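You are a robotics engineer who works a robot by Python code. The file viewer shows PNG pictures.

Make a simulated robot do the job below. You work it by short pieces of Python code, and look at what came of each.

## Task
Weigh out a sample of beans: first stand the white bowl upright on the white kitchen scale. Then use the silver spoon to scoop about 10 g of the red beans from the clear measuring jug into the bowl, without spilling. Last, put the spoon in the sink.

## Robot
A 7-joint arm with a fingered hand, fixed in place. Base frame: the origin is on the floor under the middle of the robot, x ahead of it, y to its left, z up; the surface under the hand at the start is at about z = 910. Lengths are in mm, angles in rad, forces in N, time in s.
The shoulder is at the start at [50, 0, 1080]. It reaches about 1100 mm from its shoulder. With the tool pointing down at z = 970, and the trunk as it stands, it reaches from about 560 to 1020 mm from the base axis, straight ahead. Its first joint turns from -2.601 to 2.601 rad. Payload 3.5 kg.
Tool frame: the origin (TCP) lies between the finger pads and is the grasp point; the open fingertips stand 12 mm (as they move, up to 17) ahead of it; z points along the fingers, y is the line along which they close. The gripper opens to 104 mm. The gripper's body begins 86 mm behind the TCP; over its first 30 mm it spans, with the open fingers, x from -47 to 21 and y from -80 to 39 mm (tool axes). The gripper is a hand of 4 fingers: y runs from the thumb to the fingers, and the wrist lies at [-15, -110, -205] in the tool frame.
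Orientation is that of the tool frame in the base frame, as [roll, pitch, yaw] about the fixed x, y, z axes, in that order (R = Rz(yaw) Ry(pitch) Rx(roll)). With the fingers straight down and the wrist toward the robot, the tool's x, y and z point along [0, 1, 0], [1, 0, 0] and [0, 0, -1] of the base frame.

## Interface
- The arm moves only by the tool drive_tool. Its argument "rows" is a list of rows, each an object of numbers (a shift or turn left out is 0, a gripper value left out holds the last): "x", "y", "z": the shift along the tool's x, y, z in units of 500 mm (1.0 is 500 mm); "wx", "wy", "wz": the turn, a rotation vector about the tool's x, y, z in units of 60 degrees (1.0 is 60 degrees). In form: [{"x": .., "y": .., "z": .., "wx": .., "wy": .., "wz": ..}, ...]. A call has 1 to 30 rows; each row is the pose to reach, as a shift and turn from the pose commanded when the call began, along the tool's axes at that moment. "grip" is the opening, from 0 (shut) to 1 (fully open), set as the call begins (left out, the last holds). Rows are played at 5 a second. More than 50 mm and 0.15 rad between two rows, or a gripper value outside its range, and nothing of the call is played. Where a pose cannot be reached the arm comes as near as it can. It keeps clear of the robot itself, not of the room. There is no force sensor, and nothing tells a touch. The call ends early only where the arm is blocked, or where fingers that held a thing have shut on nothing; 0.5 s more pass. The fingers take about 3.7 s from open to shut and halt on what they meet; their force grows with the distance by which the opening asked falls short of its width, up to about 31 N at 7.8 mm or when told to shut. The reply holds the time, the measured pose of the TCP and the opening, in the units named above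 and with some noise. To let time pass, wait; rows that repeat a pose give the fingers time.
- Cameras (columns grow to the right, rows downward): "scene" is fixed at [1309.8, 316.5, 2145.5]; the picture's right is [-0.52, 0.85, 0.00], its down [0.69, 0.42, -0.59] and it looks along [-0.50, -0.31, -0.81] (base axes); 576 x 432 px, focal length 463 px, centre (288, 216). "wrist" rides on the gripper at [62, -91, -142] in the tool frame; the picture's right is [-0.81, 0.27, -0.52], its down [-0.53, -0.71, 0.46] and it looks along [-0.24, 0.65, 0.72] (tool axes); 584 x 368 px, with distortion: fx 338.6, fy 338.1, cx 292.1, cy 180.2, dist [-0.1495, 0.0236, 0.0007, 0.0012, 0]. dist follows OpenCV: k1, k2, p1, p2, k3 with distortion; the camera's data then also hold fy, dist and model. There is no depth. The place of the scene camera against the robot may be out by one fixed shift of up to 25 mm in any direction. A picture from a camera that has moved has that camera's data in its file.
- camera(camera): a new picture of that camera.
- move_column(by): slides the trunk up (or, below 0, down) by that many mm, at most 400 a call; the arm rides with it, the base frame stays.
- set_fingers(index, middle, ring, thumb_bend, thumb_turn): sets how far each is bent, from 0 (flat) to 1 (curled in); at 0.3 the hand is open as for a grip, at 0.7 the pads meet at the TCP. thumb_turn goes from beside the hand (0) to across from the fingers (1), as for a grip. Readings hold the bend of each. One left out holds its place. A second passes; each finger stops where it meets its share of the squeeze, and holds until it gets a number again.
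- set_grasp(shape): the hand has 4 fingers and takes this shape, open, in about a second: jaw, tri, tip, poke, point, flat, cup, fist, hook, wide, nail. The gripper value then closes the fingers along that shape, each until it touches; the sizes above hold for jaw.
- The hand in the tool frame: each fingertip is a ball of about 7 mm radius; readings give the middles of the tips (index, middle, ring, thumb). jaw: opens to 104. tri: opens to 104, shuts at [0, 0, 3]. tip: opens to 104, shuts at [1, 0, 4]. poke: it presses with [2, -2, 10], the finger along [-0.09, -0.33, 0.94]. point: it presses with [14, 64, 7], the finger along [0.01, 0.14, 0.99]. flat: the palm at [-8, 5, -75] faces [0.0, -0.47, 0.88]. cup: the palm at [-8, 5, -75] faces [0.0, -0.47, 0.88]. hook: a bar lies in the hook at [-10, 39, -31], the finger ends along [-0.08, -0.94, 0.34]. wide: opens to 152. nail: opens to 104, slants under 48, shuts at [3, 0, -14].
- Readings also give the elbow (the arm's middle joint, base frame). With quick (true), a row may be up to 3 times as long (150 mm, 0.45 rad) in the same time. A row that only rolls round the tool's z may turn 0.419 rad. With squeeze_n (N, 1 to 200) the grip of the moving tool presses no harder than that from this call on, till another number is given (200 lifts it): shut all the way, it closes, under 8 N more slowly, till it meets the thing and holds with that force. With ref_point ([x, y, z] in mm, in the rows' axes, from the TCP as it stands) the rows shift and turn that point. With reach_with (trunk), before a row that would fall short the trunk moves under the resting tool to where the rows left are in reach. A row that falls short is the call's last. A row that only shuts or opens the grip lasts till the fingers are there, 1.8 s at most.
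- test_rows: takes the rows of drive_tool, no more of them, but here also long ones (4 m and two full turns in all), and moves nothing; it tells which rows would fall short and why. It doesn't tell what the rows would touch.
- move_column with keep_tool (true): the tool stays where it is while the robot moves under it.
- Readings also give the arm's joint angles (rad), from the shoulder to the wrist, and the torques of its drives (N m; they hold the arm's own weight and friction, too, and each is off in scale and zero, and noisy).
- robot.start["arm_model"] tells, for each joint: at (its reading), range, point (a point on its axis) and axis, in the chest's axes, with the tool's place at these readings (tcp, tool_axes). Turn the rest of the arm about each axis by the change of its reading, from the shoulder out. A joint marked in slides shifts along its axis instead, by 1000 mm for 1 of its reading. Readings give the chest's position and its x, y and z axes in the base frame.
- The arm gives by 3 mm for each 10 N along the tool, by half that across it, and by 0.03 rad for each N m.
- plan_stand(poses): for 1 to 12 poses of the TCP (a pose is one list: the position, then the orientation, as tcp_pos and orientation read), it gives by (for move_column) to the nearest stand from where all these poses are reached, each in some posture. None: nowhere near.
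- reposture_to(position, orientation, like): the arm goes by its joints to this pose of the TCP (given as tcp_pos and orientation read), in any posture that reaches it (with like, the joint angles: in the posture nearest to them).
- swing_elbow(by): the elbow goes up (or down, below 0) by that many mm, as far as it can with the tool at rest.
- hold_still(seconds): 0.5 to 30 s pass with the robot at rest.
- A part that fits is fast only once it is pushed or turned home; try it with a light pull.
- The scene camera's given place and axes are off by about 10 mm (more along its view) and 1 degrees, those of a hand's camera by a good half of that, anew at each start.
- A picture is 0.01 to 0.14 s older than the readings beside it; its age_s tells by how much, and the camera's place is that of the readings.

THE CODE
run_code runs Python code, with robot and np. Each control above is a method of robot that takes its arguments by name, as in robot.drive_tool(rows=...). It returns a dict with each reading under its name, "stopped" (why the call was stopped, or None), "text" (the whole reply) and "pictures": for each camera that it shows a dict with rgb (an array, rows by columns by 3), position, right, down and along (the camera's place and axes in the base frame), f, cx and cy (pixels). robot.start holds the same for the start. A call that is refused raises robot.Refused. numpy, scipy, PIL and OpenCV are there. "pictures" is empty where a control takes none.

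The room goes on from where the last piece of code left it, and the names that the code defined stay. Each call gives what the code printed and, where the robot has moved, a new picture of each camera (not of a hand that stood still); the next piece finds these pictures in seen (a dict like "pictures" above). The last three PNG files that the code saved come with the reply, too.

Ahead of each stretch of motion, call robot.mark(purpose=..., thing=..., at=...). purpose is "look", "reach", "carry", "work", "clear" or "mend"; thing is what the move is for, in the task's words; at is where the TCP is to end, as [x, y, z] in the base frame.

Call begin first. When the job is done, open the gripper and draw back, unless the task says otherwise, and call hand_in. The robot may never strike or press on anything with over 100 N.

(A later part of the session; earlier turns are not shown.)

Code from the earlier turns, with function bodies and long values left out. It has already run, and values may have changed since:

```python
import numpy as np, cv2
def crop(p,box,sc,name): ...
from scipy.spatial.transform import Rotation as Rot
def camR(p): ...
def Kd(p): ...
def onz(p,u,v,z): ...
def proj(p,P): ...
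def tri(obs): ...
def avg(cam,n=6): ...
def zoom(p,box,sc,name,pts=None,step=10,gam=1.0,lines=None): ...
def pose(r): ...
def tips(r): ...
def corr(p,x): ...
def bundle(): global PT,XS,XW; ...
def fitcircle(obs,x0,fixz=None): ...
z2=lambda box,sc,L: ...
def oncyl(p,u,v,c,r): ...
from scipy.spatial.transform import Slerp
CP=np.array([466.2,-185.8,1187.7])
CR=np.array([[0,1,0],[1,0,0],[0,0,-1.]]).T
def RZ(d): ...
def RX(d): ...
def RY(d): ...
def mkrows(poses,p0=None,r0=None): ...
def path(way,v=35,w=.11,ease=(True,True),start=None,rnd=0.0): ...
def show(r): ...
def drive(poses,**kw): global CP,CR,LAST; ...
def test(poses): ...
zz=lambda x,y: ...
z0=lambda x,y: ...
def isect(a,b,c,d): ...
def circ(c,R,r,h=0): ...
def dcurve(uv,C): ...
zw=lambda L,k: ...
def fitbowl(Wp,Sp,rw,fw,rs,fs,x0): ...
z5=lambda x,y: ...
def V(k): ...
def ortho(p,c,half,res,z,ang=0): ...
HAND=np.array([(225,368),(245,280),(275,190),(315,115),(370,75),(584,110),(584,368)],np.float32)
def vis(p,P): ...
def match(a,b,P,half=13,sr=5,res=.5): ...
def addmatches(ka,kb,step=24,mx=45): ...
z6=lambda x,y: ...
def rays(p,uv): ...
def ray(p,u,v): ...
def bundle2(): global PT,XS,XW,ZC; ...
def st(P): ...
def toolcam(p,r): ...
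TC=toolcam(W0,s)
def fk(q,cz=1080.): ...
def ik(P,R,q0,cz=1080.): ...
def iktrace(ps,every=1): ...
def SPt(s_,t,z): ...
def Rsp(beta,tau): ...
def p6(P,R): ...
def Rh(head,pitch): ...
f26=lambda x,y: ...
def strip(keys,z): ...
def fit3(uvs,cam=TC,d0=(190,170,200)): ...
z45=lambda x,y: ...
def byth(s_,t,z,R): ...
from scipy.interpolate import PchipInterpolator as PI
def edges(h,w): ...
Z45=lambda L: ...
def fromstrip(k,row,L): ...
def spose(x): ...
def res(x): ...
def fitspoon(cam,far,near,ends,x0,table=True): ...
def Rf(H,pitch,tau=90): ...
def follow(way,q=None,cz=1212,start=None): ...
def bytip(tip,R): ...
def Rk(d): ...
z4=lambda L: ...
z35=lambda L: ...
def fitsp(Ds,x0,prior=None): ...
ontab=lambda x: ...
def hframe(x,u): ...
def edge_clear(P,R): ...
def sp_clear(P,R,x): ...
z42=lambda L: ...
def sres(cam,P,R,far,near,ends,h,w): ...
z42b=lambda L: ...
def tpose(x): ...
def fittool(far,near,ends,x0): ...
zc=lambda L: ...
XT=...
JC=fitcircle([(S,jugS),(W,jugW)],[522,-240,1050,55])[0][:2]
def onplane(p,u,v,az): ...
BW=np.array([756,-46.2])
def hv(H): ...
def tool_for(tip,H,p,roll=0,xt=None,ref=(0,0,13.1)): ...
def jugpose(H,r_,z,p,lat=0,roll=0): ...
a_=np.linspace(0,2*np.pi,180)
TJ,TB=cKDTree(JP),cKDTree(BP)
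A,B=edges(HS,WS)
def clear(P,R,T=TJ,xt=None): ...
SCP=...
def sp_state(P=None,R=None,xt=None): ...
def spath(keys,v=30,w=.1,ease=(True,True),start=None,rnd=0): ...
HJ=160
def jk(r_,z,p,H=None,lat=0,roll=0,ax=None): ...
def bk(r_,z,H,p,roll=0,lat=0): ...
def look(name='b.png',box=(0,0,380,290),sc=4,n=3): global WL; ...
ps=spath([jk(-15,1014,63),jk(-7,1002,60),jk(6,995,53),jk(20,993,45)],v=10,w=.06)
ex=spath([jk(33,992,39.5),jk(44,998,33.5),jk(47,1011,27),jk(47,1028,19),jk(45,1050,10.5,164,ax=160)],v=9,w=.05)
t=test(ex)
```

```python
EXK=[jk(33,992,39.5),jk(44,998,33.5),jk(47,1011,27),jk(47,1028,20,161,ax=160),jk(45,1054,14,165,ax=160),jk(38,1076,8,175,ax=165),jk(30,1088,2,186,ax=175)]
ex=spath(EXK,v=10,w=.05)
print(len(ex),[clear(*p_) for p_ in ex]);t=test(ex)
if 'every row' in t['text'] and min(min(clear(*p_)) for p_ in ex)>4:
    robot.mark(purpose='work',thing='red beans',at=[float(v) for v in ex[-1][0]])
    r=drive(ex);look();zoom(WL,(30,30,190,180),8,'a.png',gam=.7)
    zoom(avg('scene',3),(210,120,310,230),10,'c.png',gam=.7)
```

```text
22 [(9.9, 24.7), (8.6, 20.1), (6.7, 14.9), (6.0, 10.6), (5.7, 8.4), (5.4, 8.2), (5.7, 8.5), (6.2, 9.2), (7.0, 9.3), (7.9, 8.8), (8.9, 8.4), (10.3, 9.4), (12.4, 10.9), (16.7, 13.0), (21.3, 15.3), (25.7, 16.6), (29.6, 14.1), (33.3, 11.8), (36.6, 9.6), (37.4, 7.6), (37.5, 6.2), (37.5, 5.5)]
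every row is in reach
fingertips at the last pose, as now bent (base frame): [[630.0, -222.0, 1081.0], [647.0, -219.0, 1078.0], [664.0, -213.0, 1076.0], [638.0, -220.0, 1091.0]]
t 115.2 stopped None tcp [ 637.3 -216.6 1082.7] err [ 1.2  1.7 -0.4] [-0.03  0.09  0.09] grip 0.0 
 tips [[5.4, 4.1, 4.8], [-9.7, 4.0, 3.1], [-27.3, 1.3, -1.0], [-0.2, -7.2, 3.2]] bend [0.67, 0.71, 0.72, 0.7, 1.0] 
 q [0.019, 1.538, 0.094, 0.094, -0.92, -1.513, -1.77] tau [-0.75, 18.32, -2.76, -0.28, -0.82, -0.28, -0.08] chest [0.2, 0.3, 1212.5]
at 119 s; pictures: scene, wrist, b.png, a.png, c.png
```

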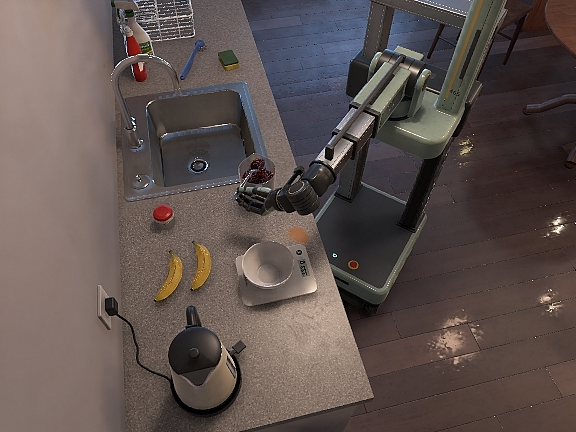

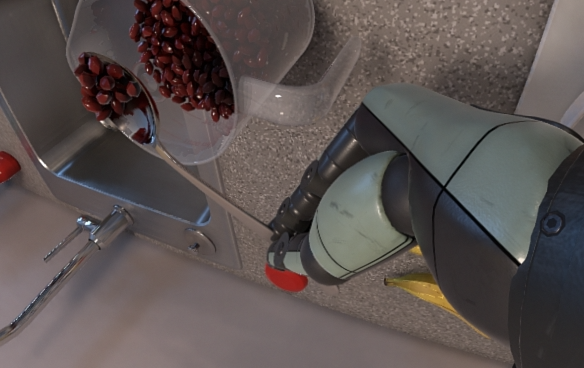

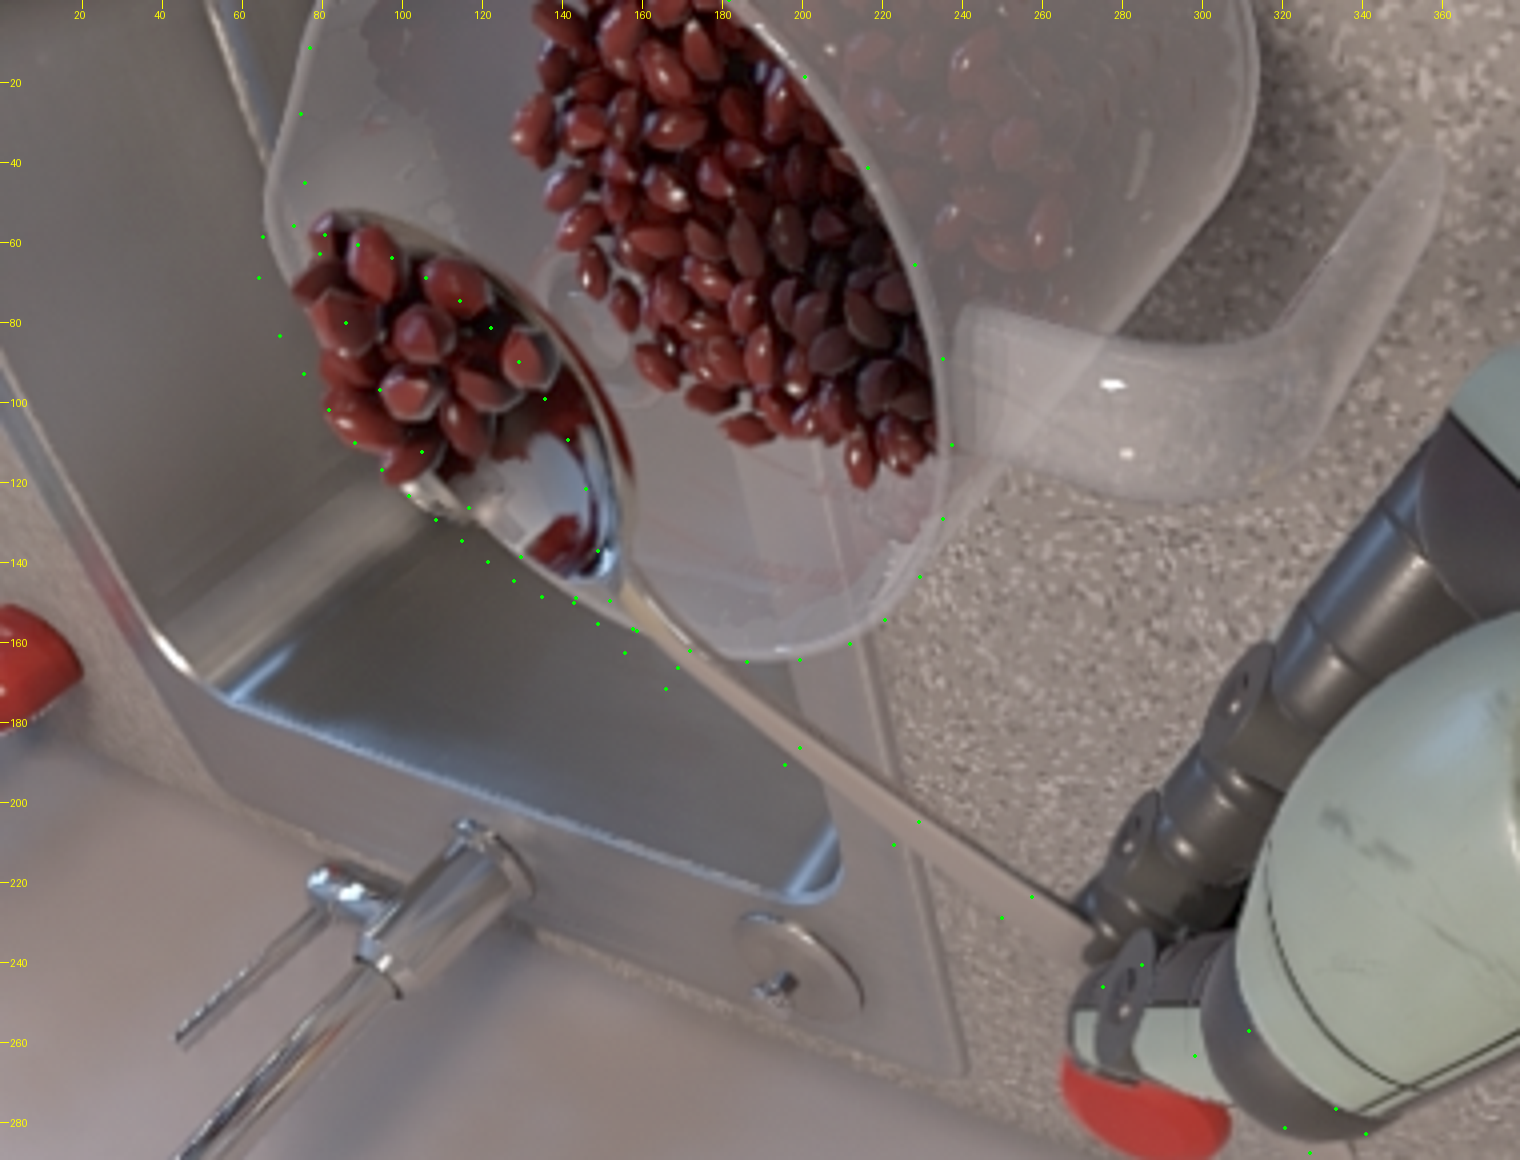

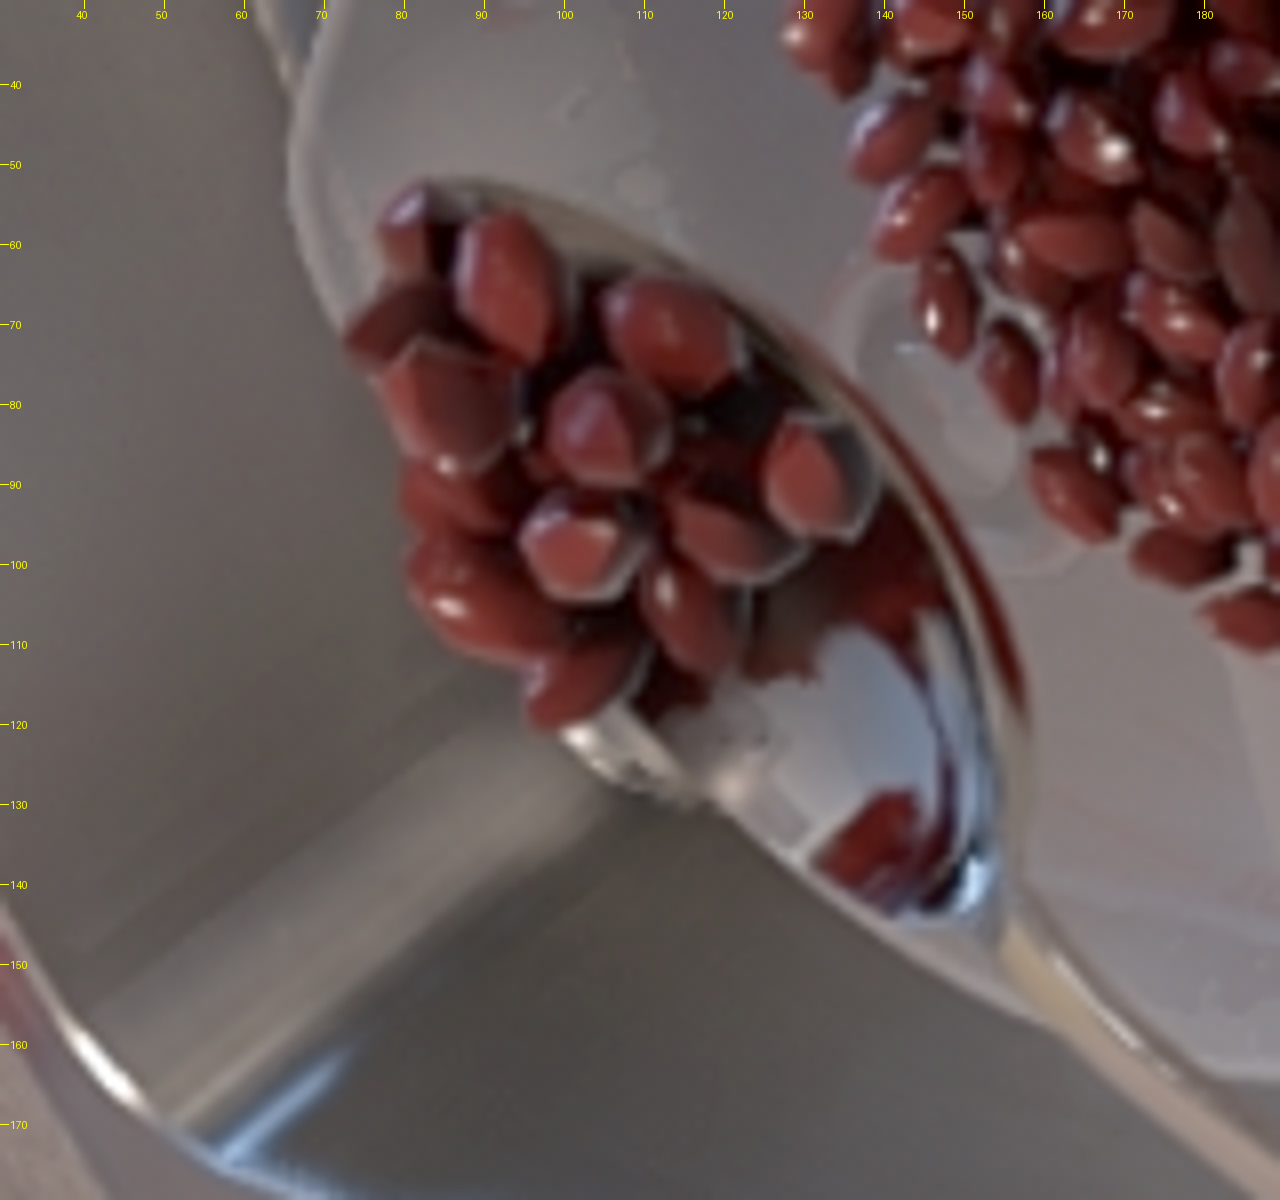

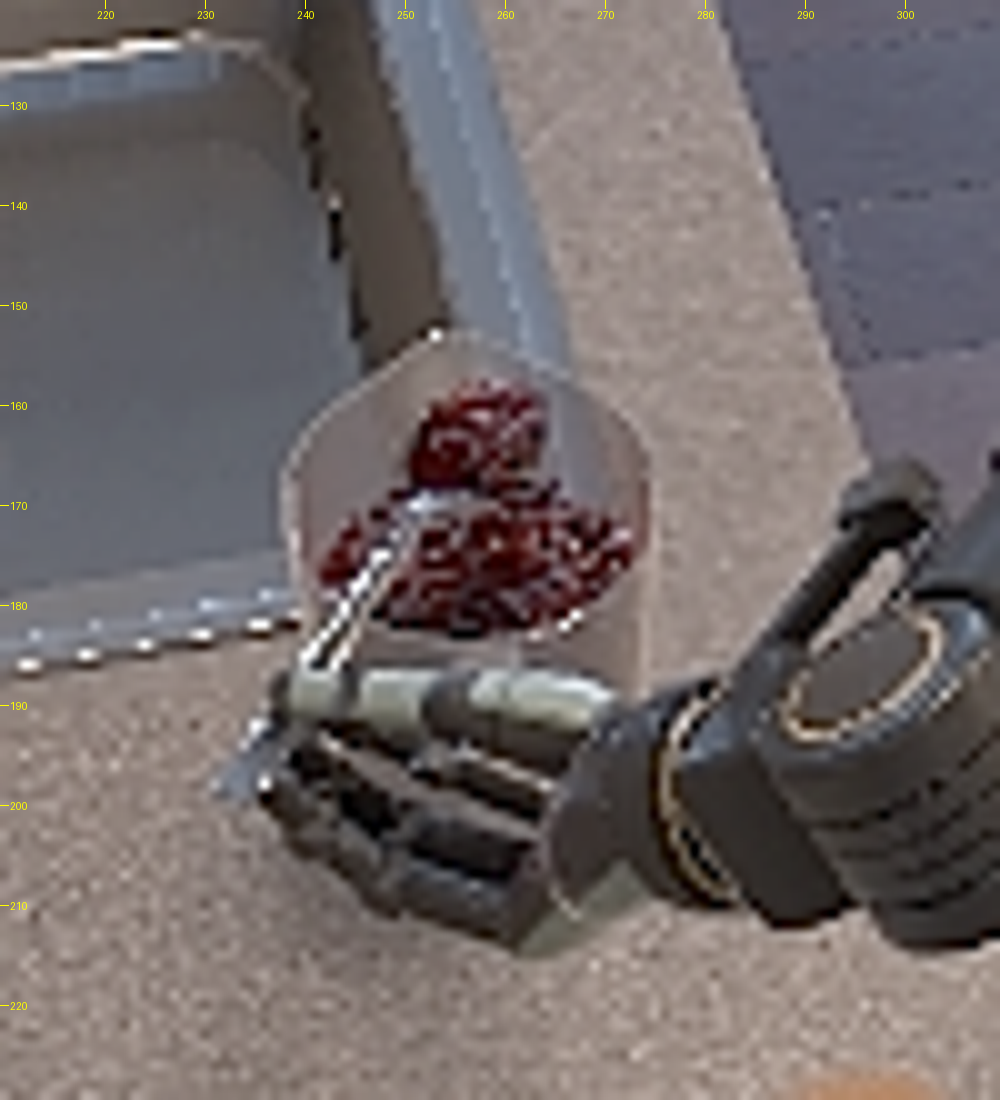

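```python
zb=lambda L:z2((0,0),4,L)
XT0=XT.copy()
XT=fittool(zb([(345,212),(420,232),(500,287),(570,362),(610,450),(622,555),(690,645),(800,735),(950,830),(1070,903)]),zb([(430,512),(530,563),(660,645),(800,755),(950,860),(1060,940)]),zb([(313,242)]),XT)
def smooth(keys,n,start=None):
    ps=spath(keys,v=3,w=.012,ease=(False,False),start=start);s0=start or (CP,CR);ps=[s0]+ps
    k=np.arange(n)+.5;sp=np.sin(np.pi/2*np.clip(np.minimum(k,n-k)/(n*.3),0,1))**1.5;t=np.minimum(np.cumsum(sp)/sp.sum(),1)*(len(ps)-1)
    sl=Slerp(np.arange(len(ps)),Rot.from_matrix([R for _,R in ps]));P=np.array([p for p,_ in ps])
    return [(np.array([np.interp(x,np.arange(len(ps)),P[:,j]) for j in range(3)]),sl(x).as_matrix()) for x in t]
HBW=212
CK=[jk(24,1104,-4,190),(600,-172,1098,200,-5,0),(700,-82,1062,210,-4,0),bk(30,1030,HBW,0)]
ps=smooth(CK,26)
cl=[min(clear(*p_)+clear(*p_,T=TB)) for p_ in ps];print(sp_state(),cl);t=test(ps)
DK=[bk(28,1000,HBW,9,-12,lat=-4),bk(24,977,HBW,19,-38,lat=-10),bk(22,972,HBW,24,-68,lat=-14)]
dp=smooth(DK,14,start=ps[-1]);print([clear(*p_,T=TB) for p_ in dp]);test([ps[-1]]+dp)
if 'every row' in t['text'] and min(cl)>3 and abs(XT[4]+13)<3:
    robot.mark(purpose='carry',thing='red beans',at=[float(v) for v in ps[-1][0]])
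    r=drive(ps);look(n=1)
```

```text
[140.3  35.8  -0.3  -1.2 -12.9  -5.9] 46.8 tip [143.2  23.1  -1.8] pinch [-4.  -1.7  2.4]
[ 492.4   -238.027 1082.474  187.247    4.019    5.277] [5.5, 5.5, 5.5, 5.8, 7.0, 12.0, 24.1, 32.0, 32.2, 32.7, 29.2, 31.2, 36.4, 42.4, 40.4, 29.7, 21.9, 12.4, 3.4, -0.2, 0.9, 3.2, 9.6, 15.0, 17.8, 18.3]
every row is in reach
fingertips at the last pose, as now bent (base frame): [[849.0, 9.0, 1018.0], [862.0, 21.0, 1015.0], [874.0, 33.0, 1014.0], [856.0, 15.0, 1029.0]]
[(30.0, 18.8), (26.6, 20.8), (21.3, 23.9), (16.7, 26.8), (13.5, 28.8), (11.1, 30.1), (9.9, 31.0), (9.8, 31.7), (10.2, 32.7), (10.7, 33.7), (11.3, 34.6), (11.8, 35.5), (12.1, 36.0), (12.2, 36.1)]
every row is in reach
fingertips at the last pose, as now bent (base frame): [[834.0, 32.0, 1022.0], [845.0, 44.0, 1030.0], [855.0, 52.0, 1040.0], [844.0, 27.0, 1030.0]]
at 122 s; pictures: scene, wrist
```

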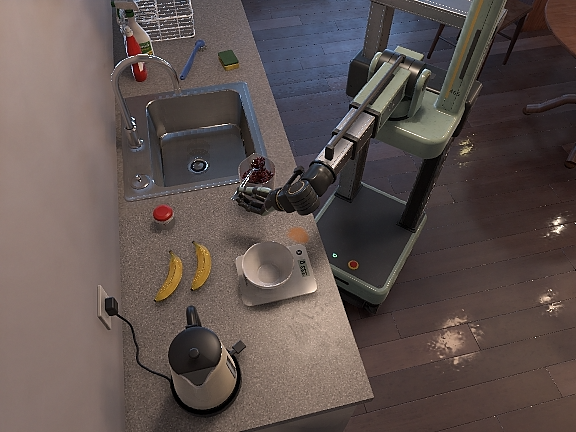

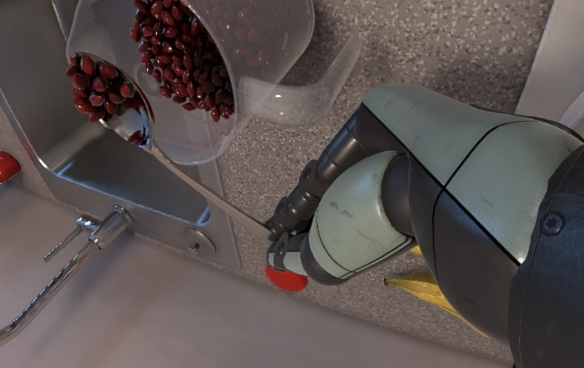

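```python
fr=[WL['rgb'],seen['wrist']['rgb']]+[robot.camera(camera='wrist')['pictures']['wrist']['rgb'] for i in range(4)]
zoom(np.vstack([np.hstack([f[35:290,50:330] for f in fr[:3]]),np.hstack([f[35:290,50:330] for f in fr[3:]])]),(0,0,840,510),1.9,'a.png',step=40,gam=.7)
T_=fr[0][60:112,80:135]
for f in fr:
    m=cv2.matchTemplate(f[35:140,50:165],T_,cv2.TM_CCOEFF_NORMED);j,i=np.unravel_index(m.argmax(),m.shape);print(i-30,j-25,m.max())
zoom(fr[-1],(0,0,380,290),4,'b.png',step=20,gam=.7)
```

```text
0 0 1.0
-6 1 0.92209566
-4 -2 0.9139893
-4 -2 0.9172546
-4 -2 0.9208458
-4 -2 0.9230978
at 127 s; pictures: a.png, b.png
```

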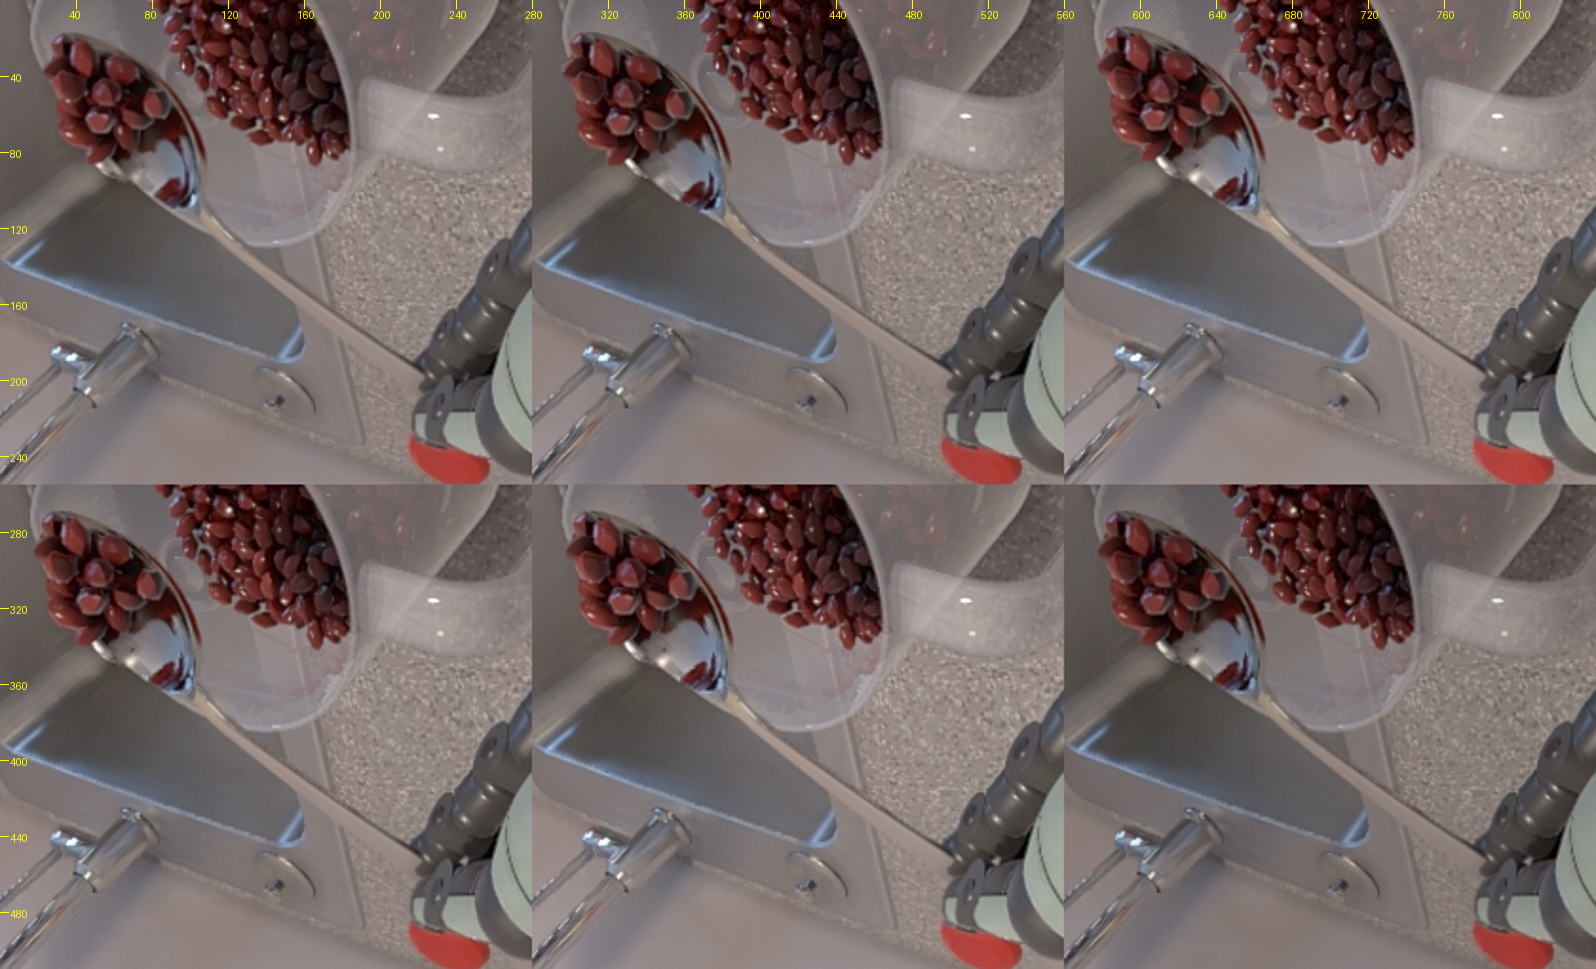

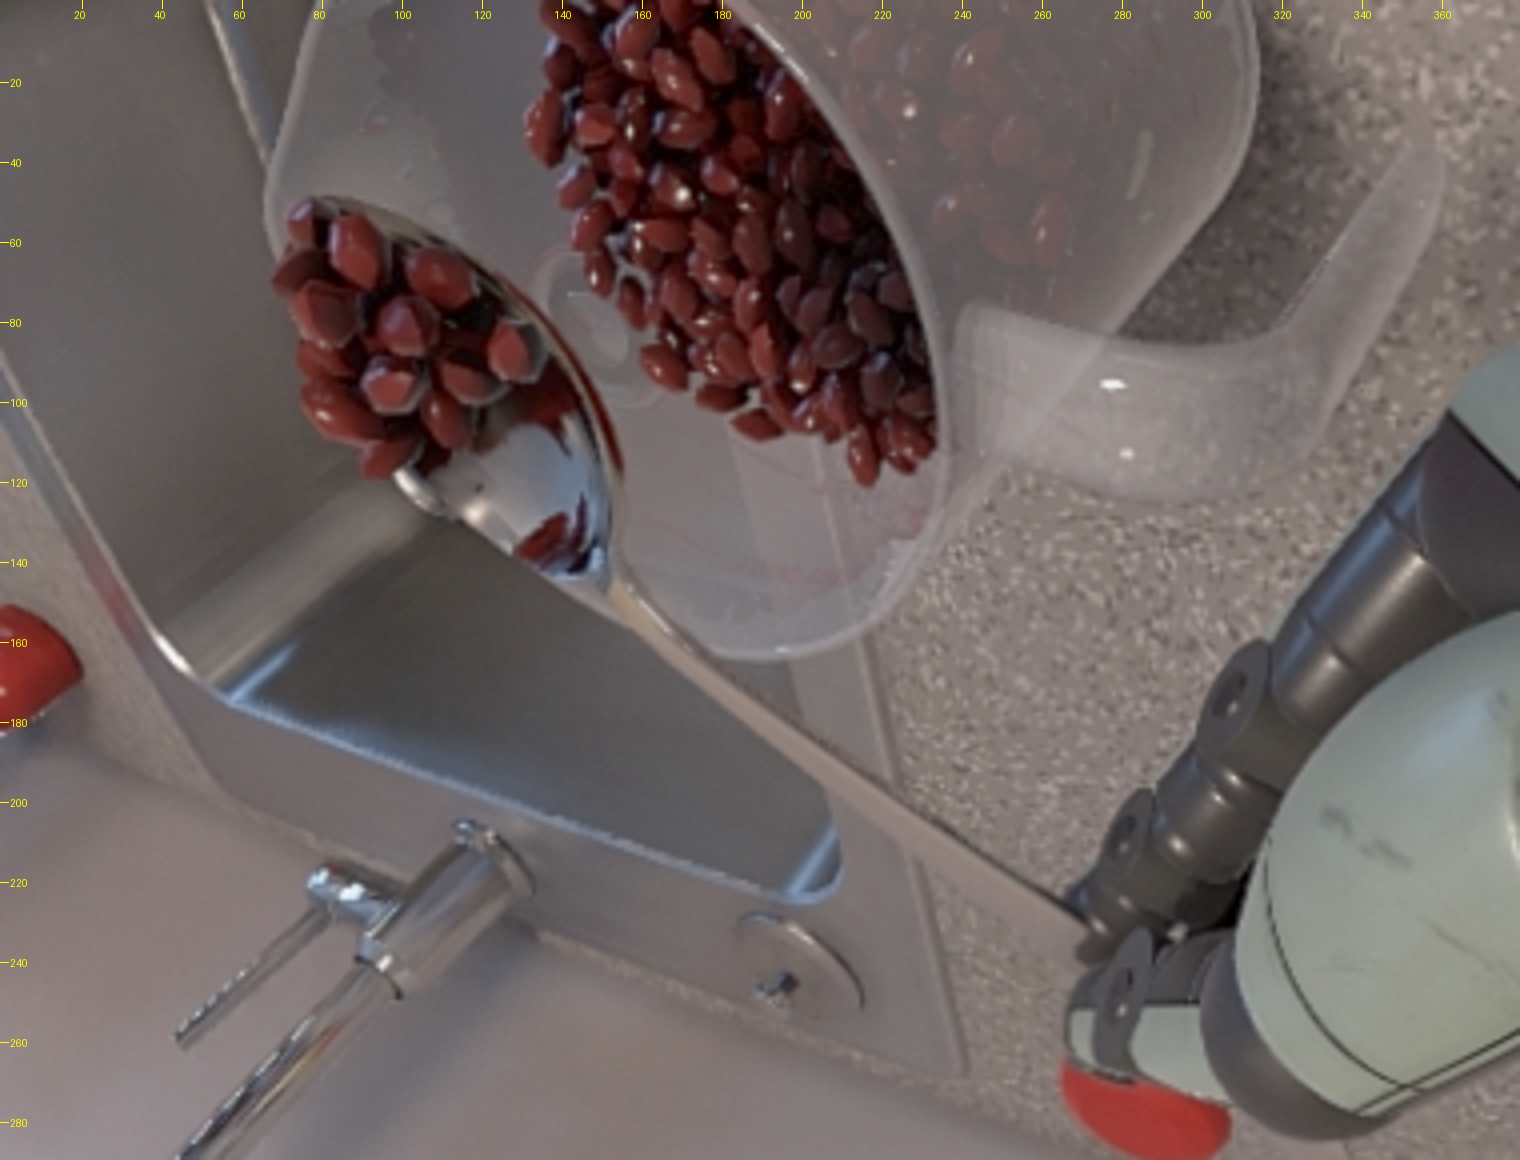

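```python
XT=np.array([140.8,35,-4,-3,-12.6,-1.5])
CK=[jk(24,1104,-4,190),(600,-172,1102,200,-4,0),(700,-82,1076,210,-2,0),bk(28,1036,HBW,2)]
ps=smooth(CK,26)
cl=[min(clear(*p_)+clear(*p_,T=TB)) for p_ in ps];print(cl);t=test(ps)
if 'every row' in t['text'] and min(cl)>3:
    robot.mark(purpose='carry',thing='red beans',at=[float(v) for v in ps[-1][0]])
    r=drive(ps);look(n=1)
```

```text
[5.5, 5.3, 4.9, 4.6, 4.9, 12.1, 25.7, 33.2, 34.6, 33.4, 32.2, 34.7, 41.5, 48.0, 42.5, 33.9, 29.0, 20.5, 17.6, 14.7, 13.9, 12.2, 15.4, 19.1, 21.2, 21.7]
every row is in reach
fingertips at the last pose, as now bent (base frame): [[852.0, 13.0, 1029.0], [864.0, 23.0, 1026.0], [875.0, 36.0, 1026.0], [858.0, 18.0, 1040.0]]
t 135.0 stopped None tcp [ 855.8   19.4 1032.3] err [2.1 0.7 0.8] [-0.14  0.17 -0.15] grip 0.0 
 tips [[5.5, 3.9, 4.6], [-11.0, 3.9, 2.8], [-27.3, 1.3, -1.0], [-0.9, -8.6, 2.1]] bend [0.67, 0.71, 0.72, 0.7, 1.0] 
 q [-0.278, 1.484, 0.176, 0.176, -0.904, -1.368, -1.857] tau [-0.55, 23.16, -4.47, -1.87, -0.9, -0.21, -0.08] chest [0.4, 0.7, 1212.5]
at 136 s; pictures: scene, wrist, b.png
```

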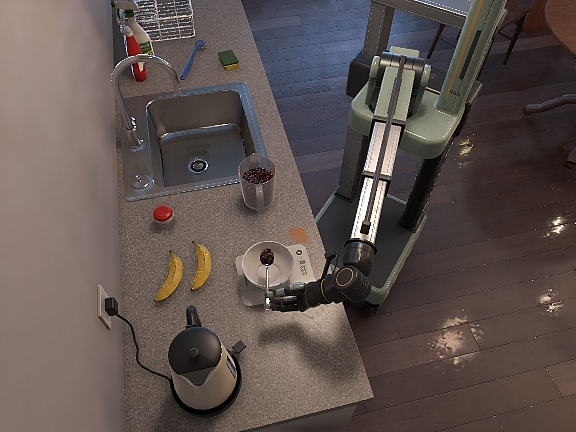

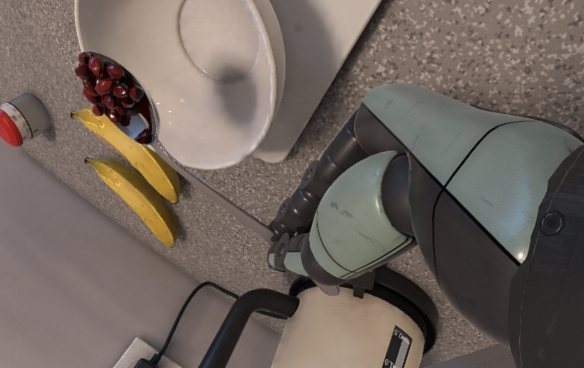

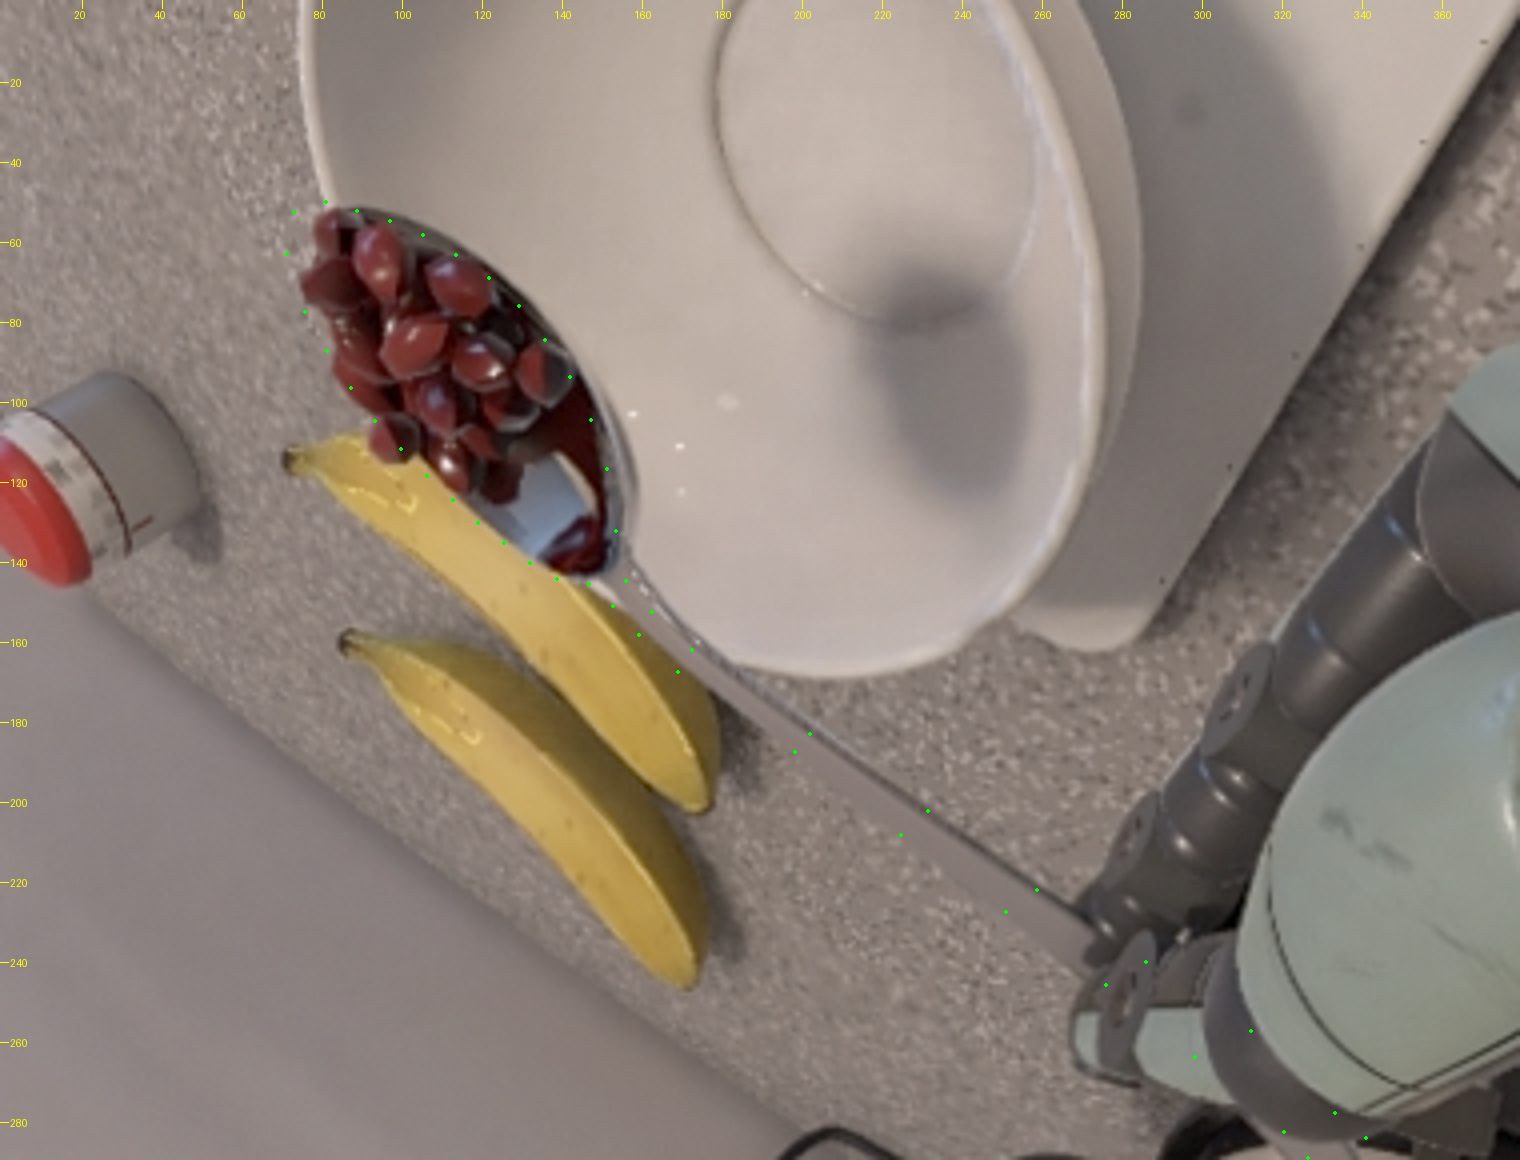

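```python
LCD=np.array([PT[n] for n in('lcd1','lcd2','lcd3','lcd4')])
def lcdview(P,R):
    uv=proj(TC,(LCD-P)@R);return min(min(u,v,584-u,368-v,-cv2.pointPolygonTest(HAND,(float(u),float(v)),True)) for u,v in uv).__round__(0),uv.mean(0).round()
for H in (212,230):
  for p_,ro in ((24,-68),(35,-55),(45,-40),(55,-20),(60,0)):
    k=bk(14,968,H,p_,ro,lat=-8);po=tool_for(k[:3],*k[3:]);print(H,p_,ro,lcdview(*po),clear(*po,T=TB))
```

```text
212 24 -68 (np.float64(-61.0), array([171., -18.])) (6.4, 39.2)
212 35 -55 (np.float64(-105.0), array([172., -56.])) (24.2, 42.9)
212 45 -40 (np.float64(-154.0), array([164., -99.])) (27.8, 48.0)
212 55 -20 (np.float64(-238.0), array([ 128., -159.])) (28.8, 53.4)
212 60 0 (np.float64(-481.0), array([  18., -258.])) (29.5, 52.8)
230 24 -68 (np.float64(-23.0), array([201.,  20.])) (6.4, 39.2)
230 35 -55 (np.float64(-63.0), array([204., -15.])) (24.2, 42.9)
230 45 -40 (np.float64(-111.0), array([204., -57.])) (27.8, 48.0)
230 55 -20 (np.float64(-177.0), array([ 190., -114.])) (28.8, 53.4)
230 60 0 (np.float64(-269.0), array([ 147., -176.])) (29.5, 52.8)
at 136 s; pictures: none, as the robot has not moved
```

```python
best=None
for H,p_,ro in ((236,30,-68),(242,30,-68),(248,30,-66),(254,31,-64)):
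    k=bk(16,968,H,p_,ro,lat=-8);po=tool_for(k[:3],*k[3:]);m=lcdview(*po);print(H,m,clear(*po,T=TB))
    if best is None and m[0]>2:best=k
DK=[bk(26,1004,HBW+8,9,-8,lat=-2),bk(22,976,HBW+20,22,-30,lat=-6),best]
dp=smooth(DK,18);cl=[clear(*p_,T=TB) for p_ in dp];print(cl);t=test(dp)
if 'every row' in t['text'] and min(min(c) for c in cl)>6:
    robot.mark(purpose='work',thing='red beans',at=[float(v) for v in dp[-1][0]])
    r=drive(dp+[dp[-1]]*2);look(n=1)
    zoom(avg('scene',1),(200,140,350,320),6,'c.png',gam=.8)
```

```text
236 (np.float64(-11.0), array([204.,  32.])) (16.7, 40.4)
242 (np.float64(4.0), array([209.,  46.])) (16.7, 40.4)
248 (np.float64(16.0), array([216.,  57.])) (16.8, 40.2)
254 (np.float64(27.0), array([220.,  67.])) (18.4, 40.5)
[(39.9, 21.9), (36.0, 22.7), (29.7, 24.3), (23.2, 26.8), (18.7, 29.0), (16.0, 30.3), (14.5, 31.0), (13.9, 31.4), (14.0, 31.8), (14.5, 32.5), (14.7, 33.4), (15.0, 34.4), (15.4, 35.8), (15.8, 37.4), (16.2, 38.9), (16.6, 39.8), (16.7, 40.3), (16.7, 40.4)]
every row is in reach
fingertips at the last pose, as now bent (base frame): [[791.0, 59.0, 1033.0], [793.0, 72.0, 1042.0], [797.0, 84.0, 1054.0], [801.0, 59.0, 1042.0]]
t 142.8 stopped None tcp [ 794.    60.1 1041.4] err [2.4 0.8 1.3] [-0.14  0.04 -0.18] grip 0.0 
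 tips [[5.1, 4.2, 4.5], [-11.0, 3.9, 2.8], [-27.3, 1.3, -1.0], [-0.9, -8.6, 2.1]] bend [0.67, 0.71, 0.72, 0.7, 1.0] 
 q [0.045, 1.628, 0.164, 0.164, 0.503, -1.703, -2.946] tau [-0.9, 21.7, 1.22, 2.15, 0.5, -0.46, 0.05] chest [0.4, 0.4, 1212.5]
at 144 s; pictures: scene, wrist, b.png, c.png
```

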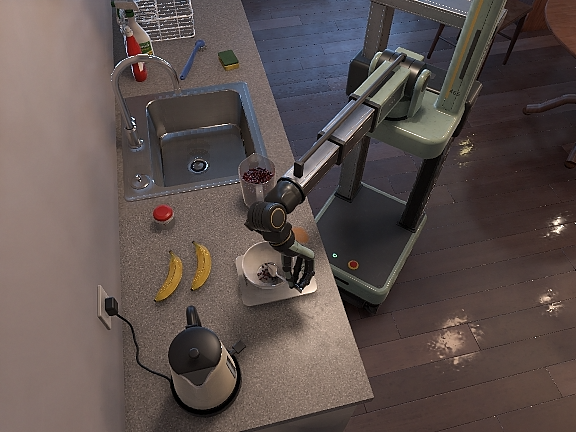

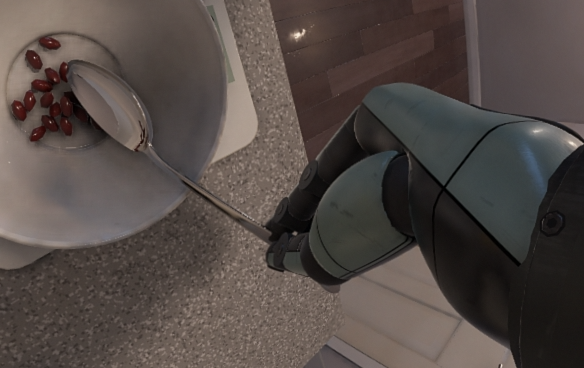

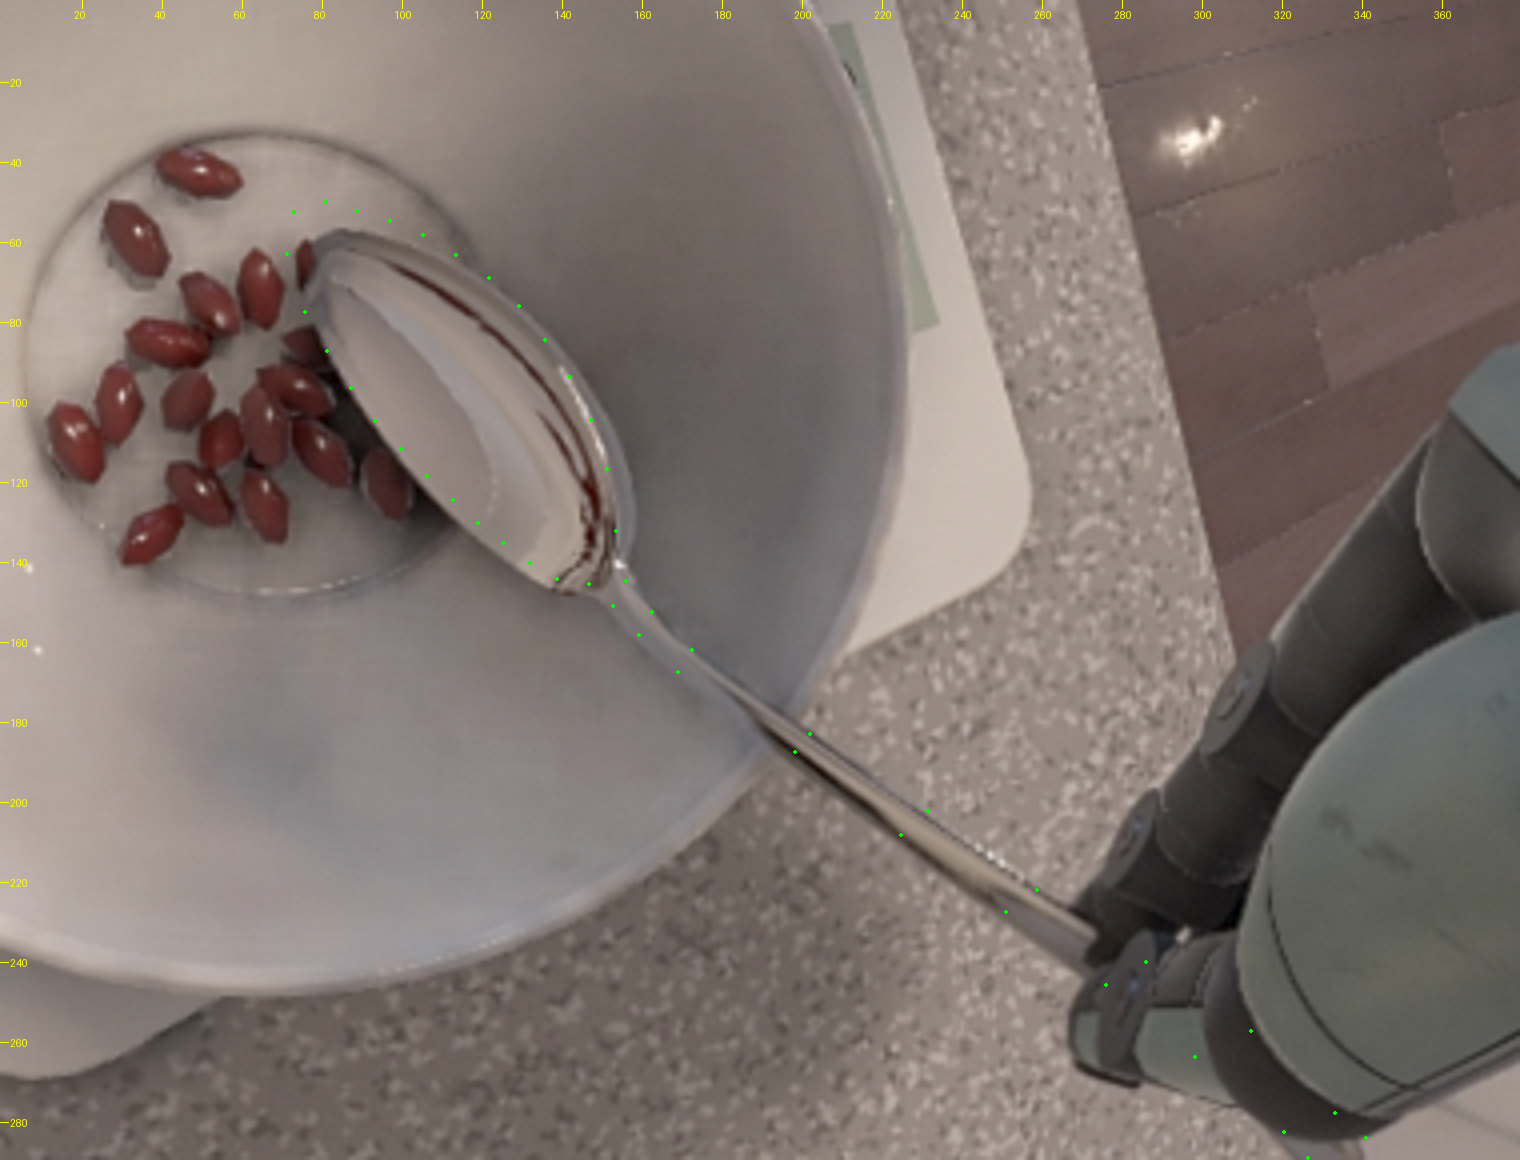

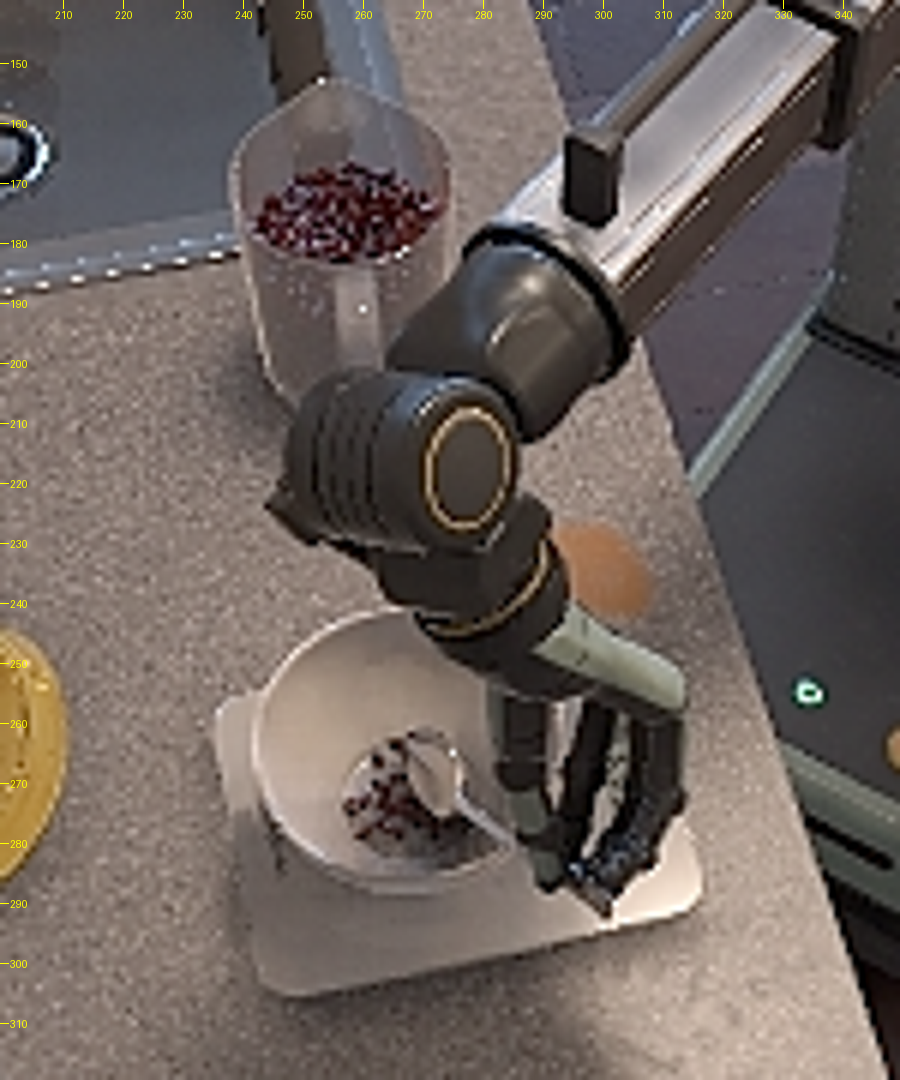

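```python
import inspect
S=avg('scene',6);W=avg('wrist',4)
zoom(S,(0,0,576,432),2,'a.png',step=40)
zoom(W,(0,0,584,368),2,'b.png',step=40,pts=proj(corr(W,XW),LCD))
print(corr(W,XW)['position'])
for k in [DK[2],DK[1],DK[0],CK[3],CK[2],CK[1],CK[0],(715,-10,1075,228,10,0),(600,-160,1095,185,35,0)]:
    P,R=tool_for(k[:3],*k[3:]);print(np.round(k),P.round(),(P+R@np.array(TC['position'])).round(),lcdview(P,R))
```

```text
[ 776.611  -73.102 1164.186]
[741. -57. 968. 242.  30. -68.] [ 792.   59. 1040.] [ 776.  -72. 1164.] (np.float64(4.0), array([209.,  46.]))
[738. -60. 976. 232.  22. -30.] [ 816.   53. 1024.] [ 700.   13. 1159.] (np.float64(-98.0), array([245., -43.]))
[ 735.  -61. 1004.  220.    9.   -8.] [ 843.   35. 1018.] [ 714.   88. 1135.] (np.float64(-157.0), array([ 258., -104.]))
[ 732.  -61. 1036.  212.    2.    0.] [ 854.   19. 1031.] [ 738.  111. 1138.] (np.float64(-168.0), array([ 280., -124.]))
[ 700  -82 1076  210   -2    0] [ 824.   -7. 1061.] [ 718.   93. 1171.] (np.float64(-113.0), array([357., -73.]))
[ 600 -172 1102  200   -4    0] [ 734. -120. 1082.] [ 651.   -1. 1193.] (np.float64(-44.0), array([547.,  -5.]))
[ 498. -244. 1104.  190.   -4.    0.] [ 639. -216. 1084.] [ 578.  -85. 1195.] (np.float64(-507.0), array([847.,  -7.]))
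[ 715  -10 1075  228   10    0] [ 809.  100. 1091.] [ 663.  146. 1189.] (np.float64(-112.0), array([242., -70.]))
[ 600 -160 1095  185   35    0] [ 724. -146. 1170.] [ 613.  -16. 1233.] (np.float64(-275.0), array([ 391., -235.]))
at 151 s; pictures: a.png, b.png
```

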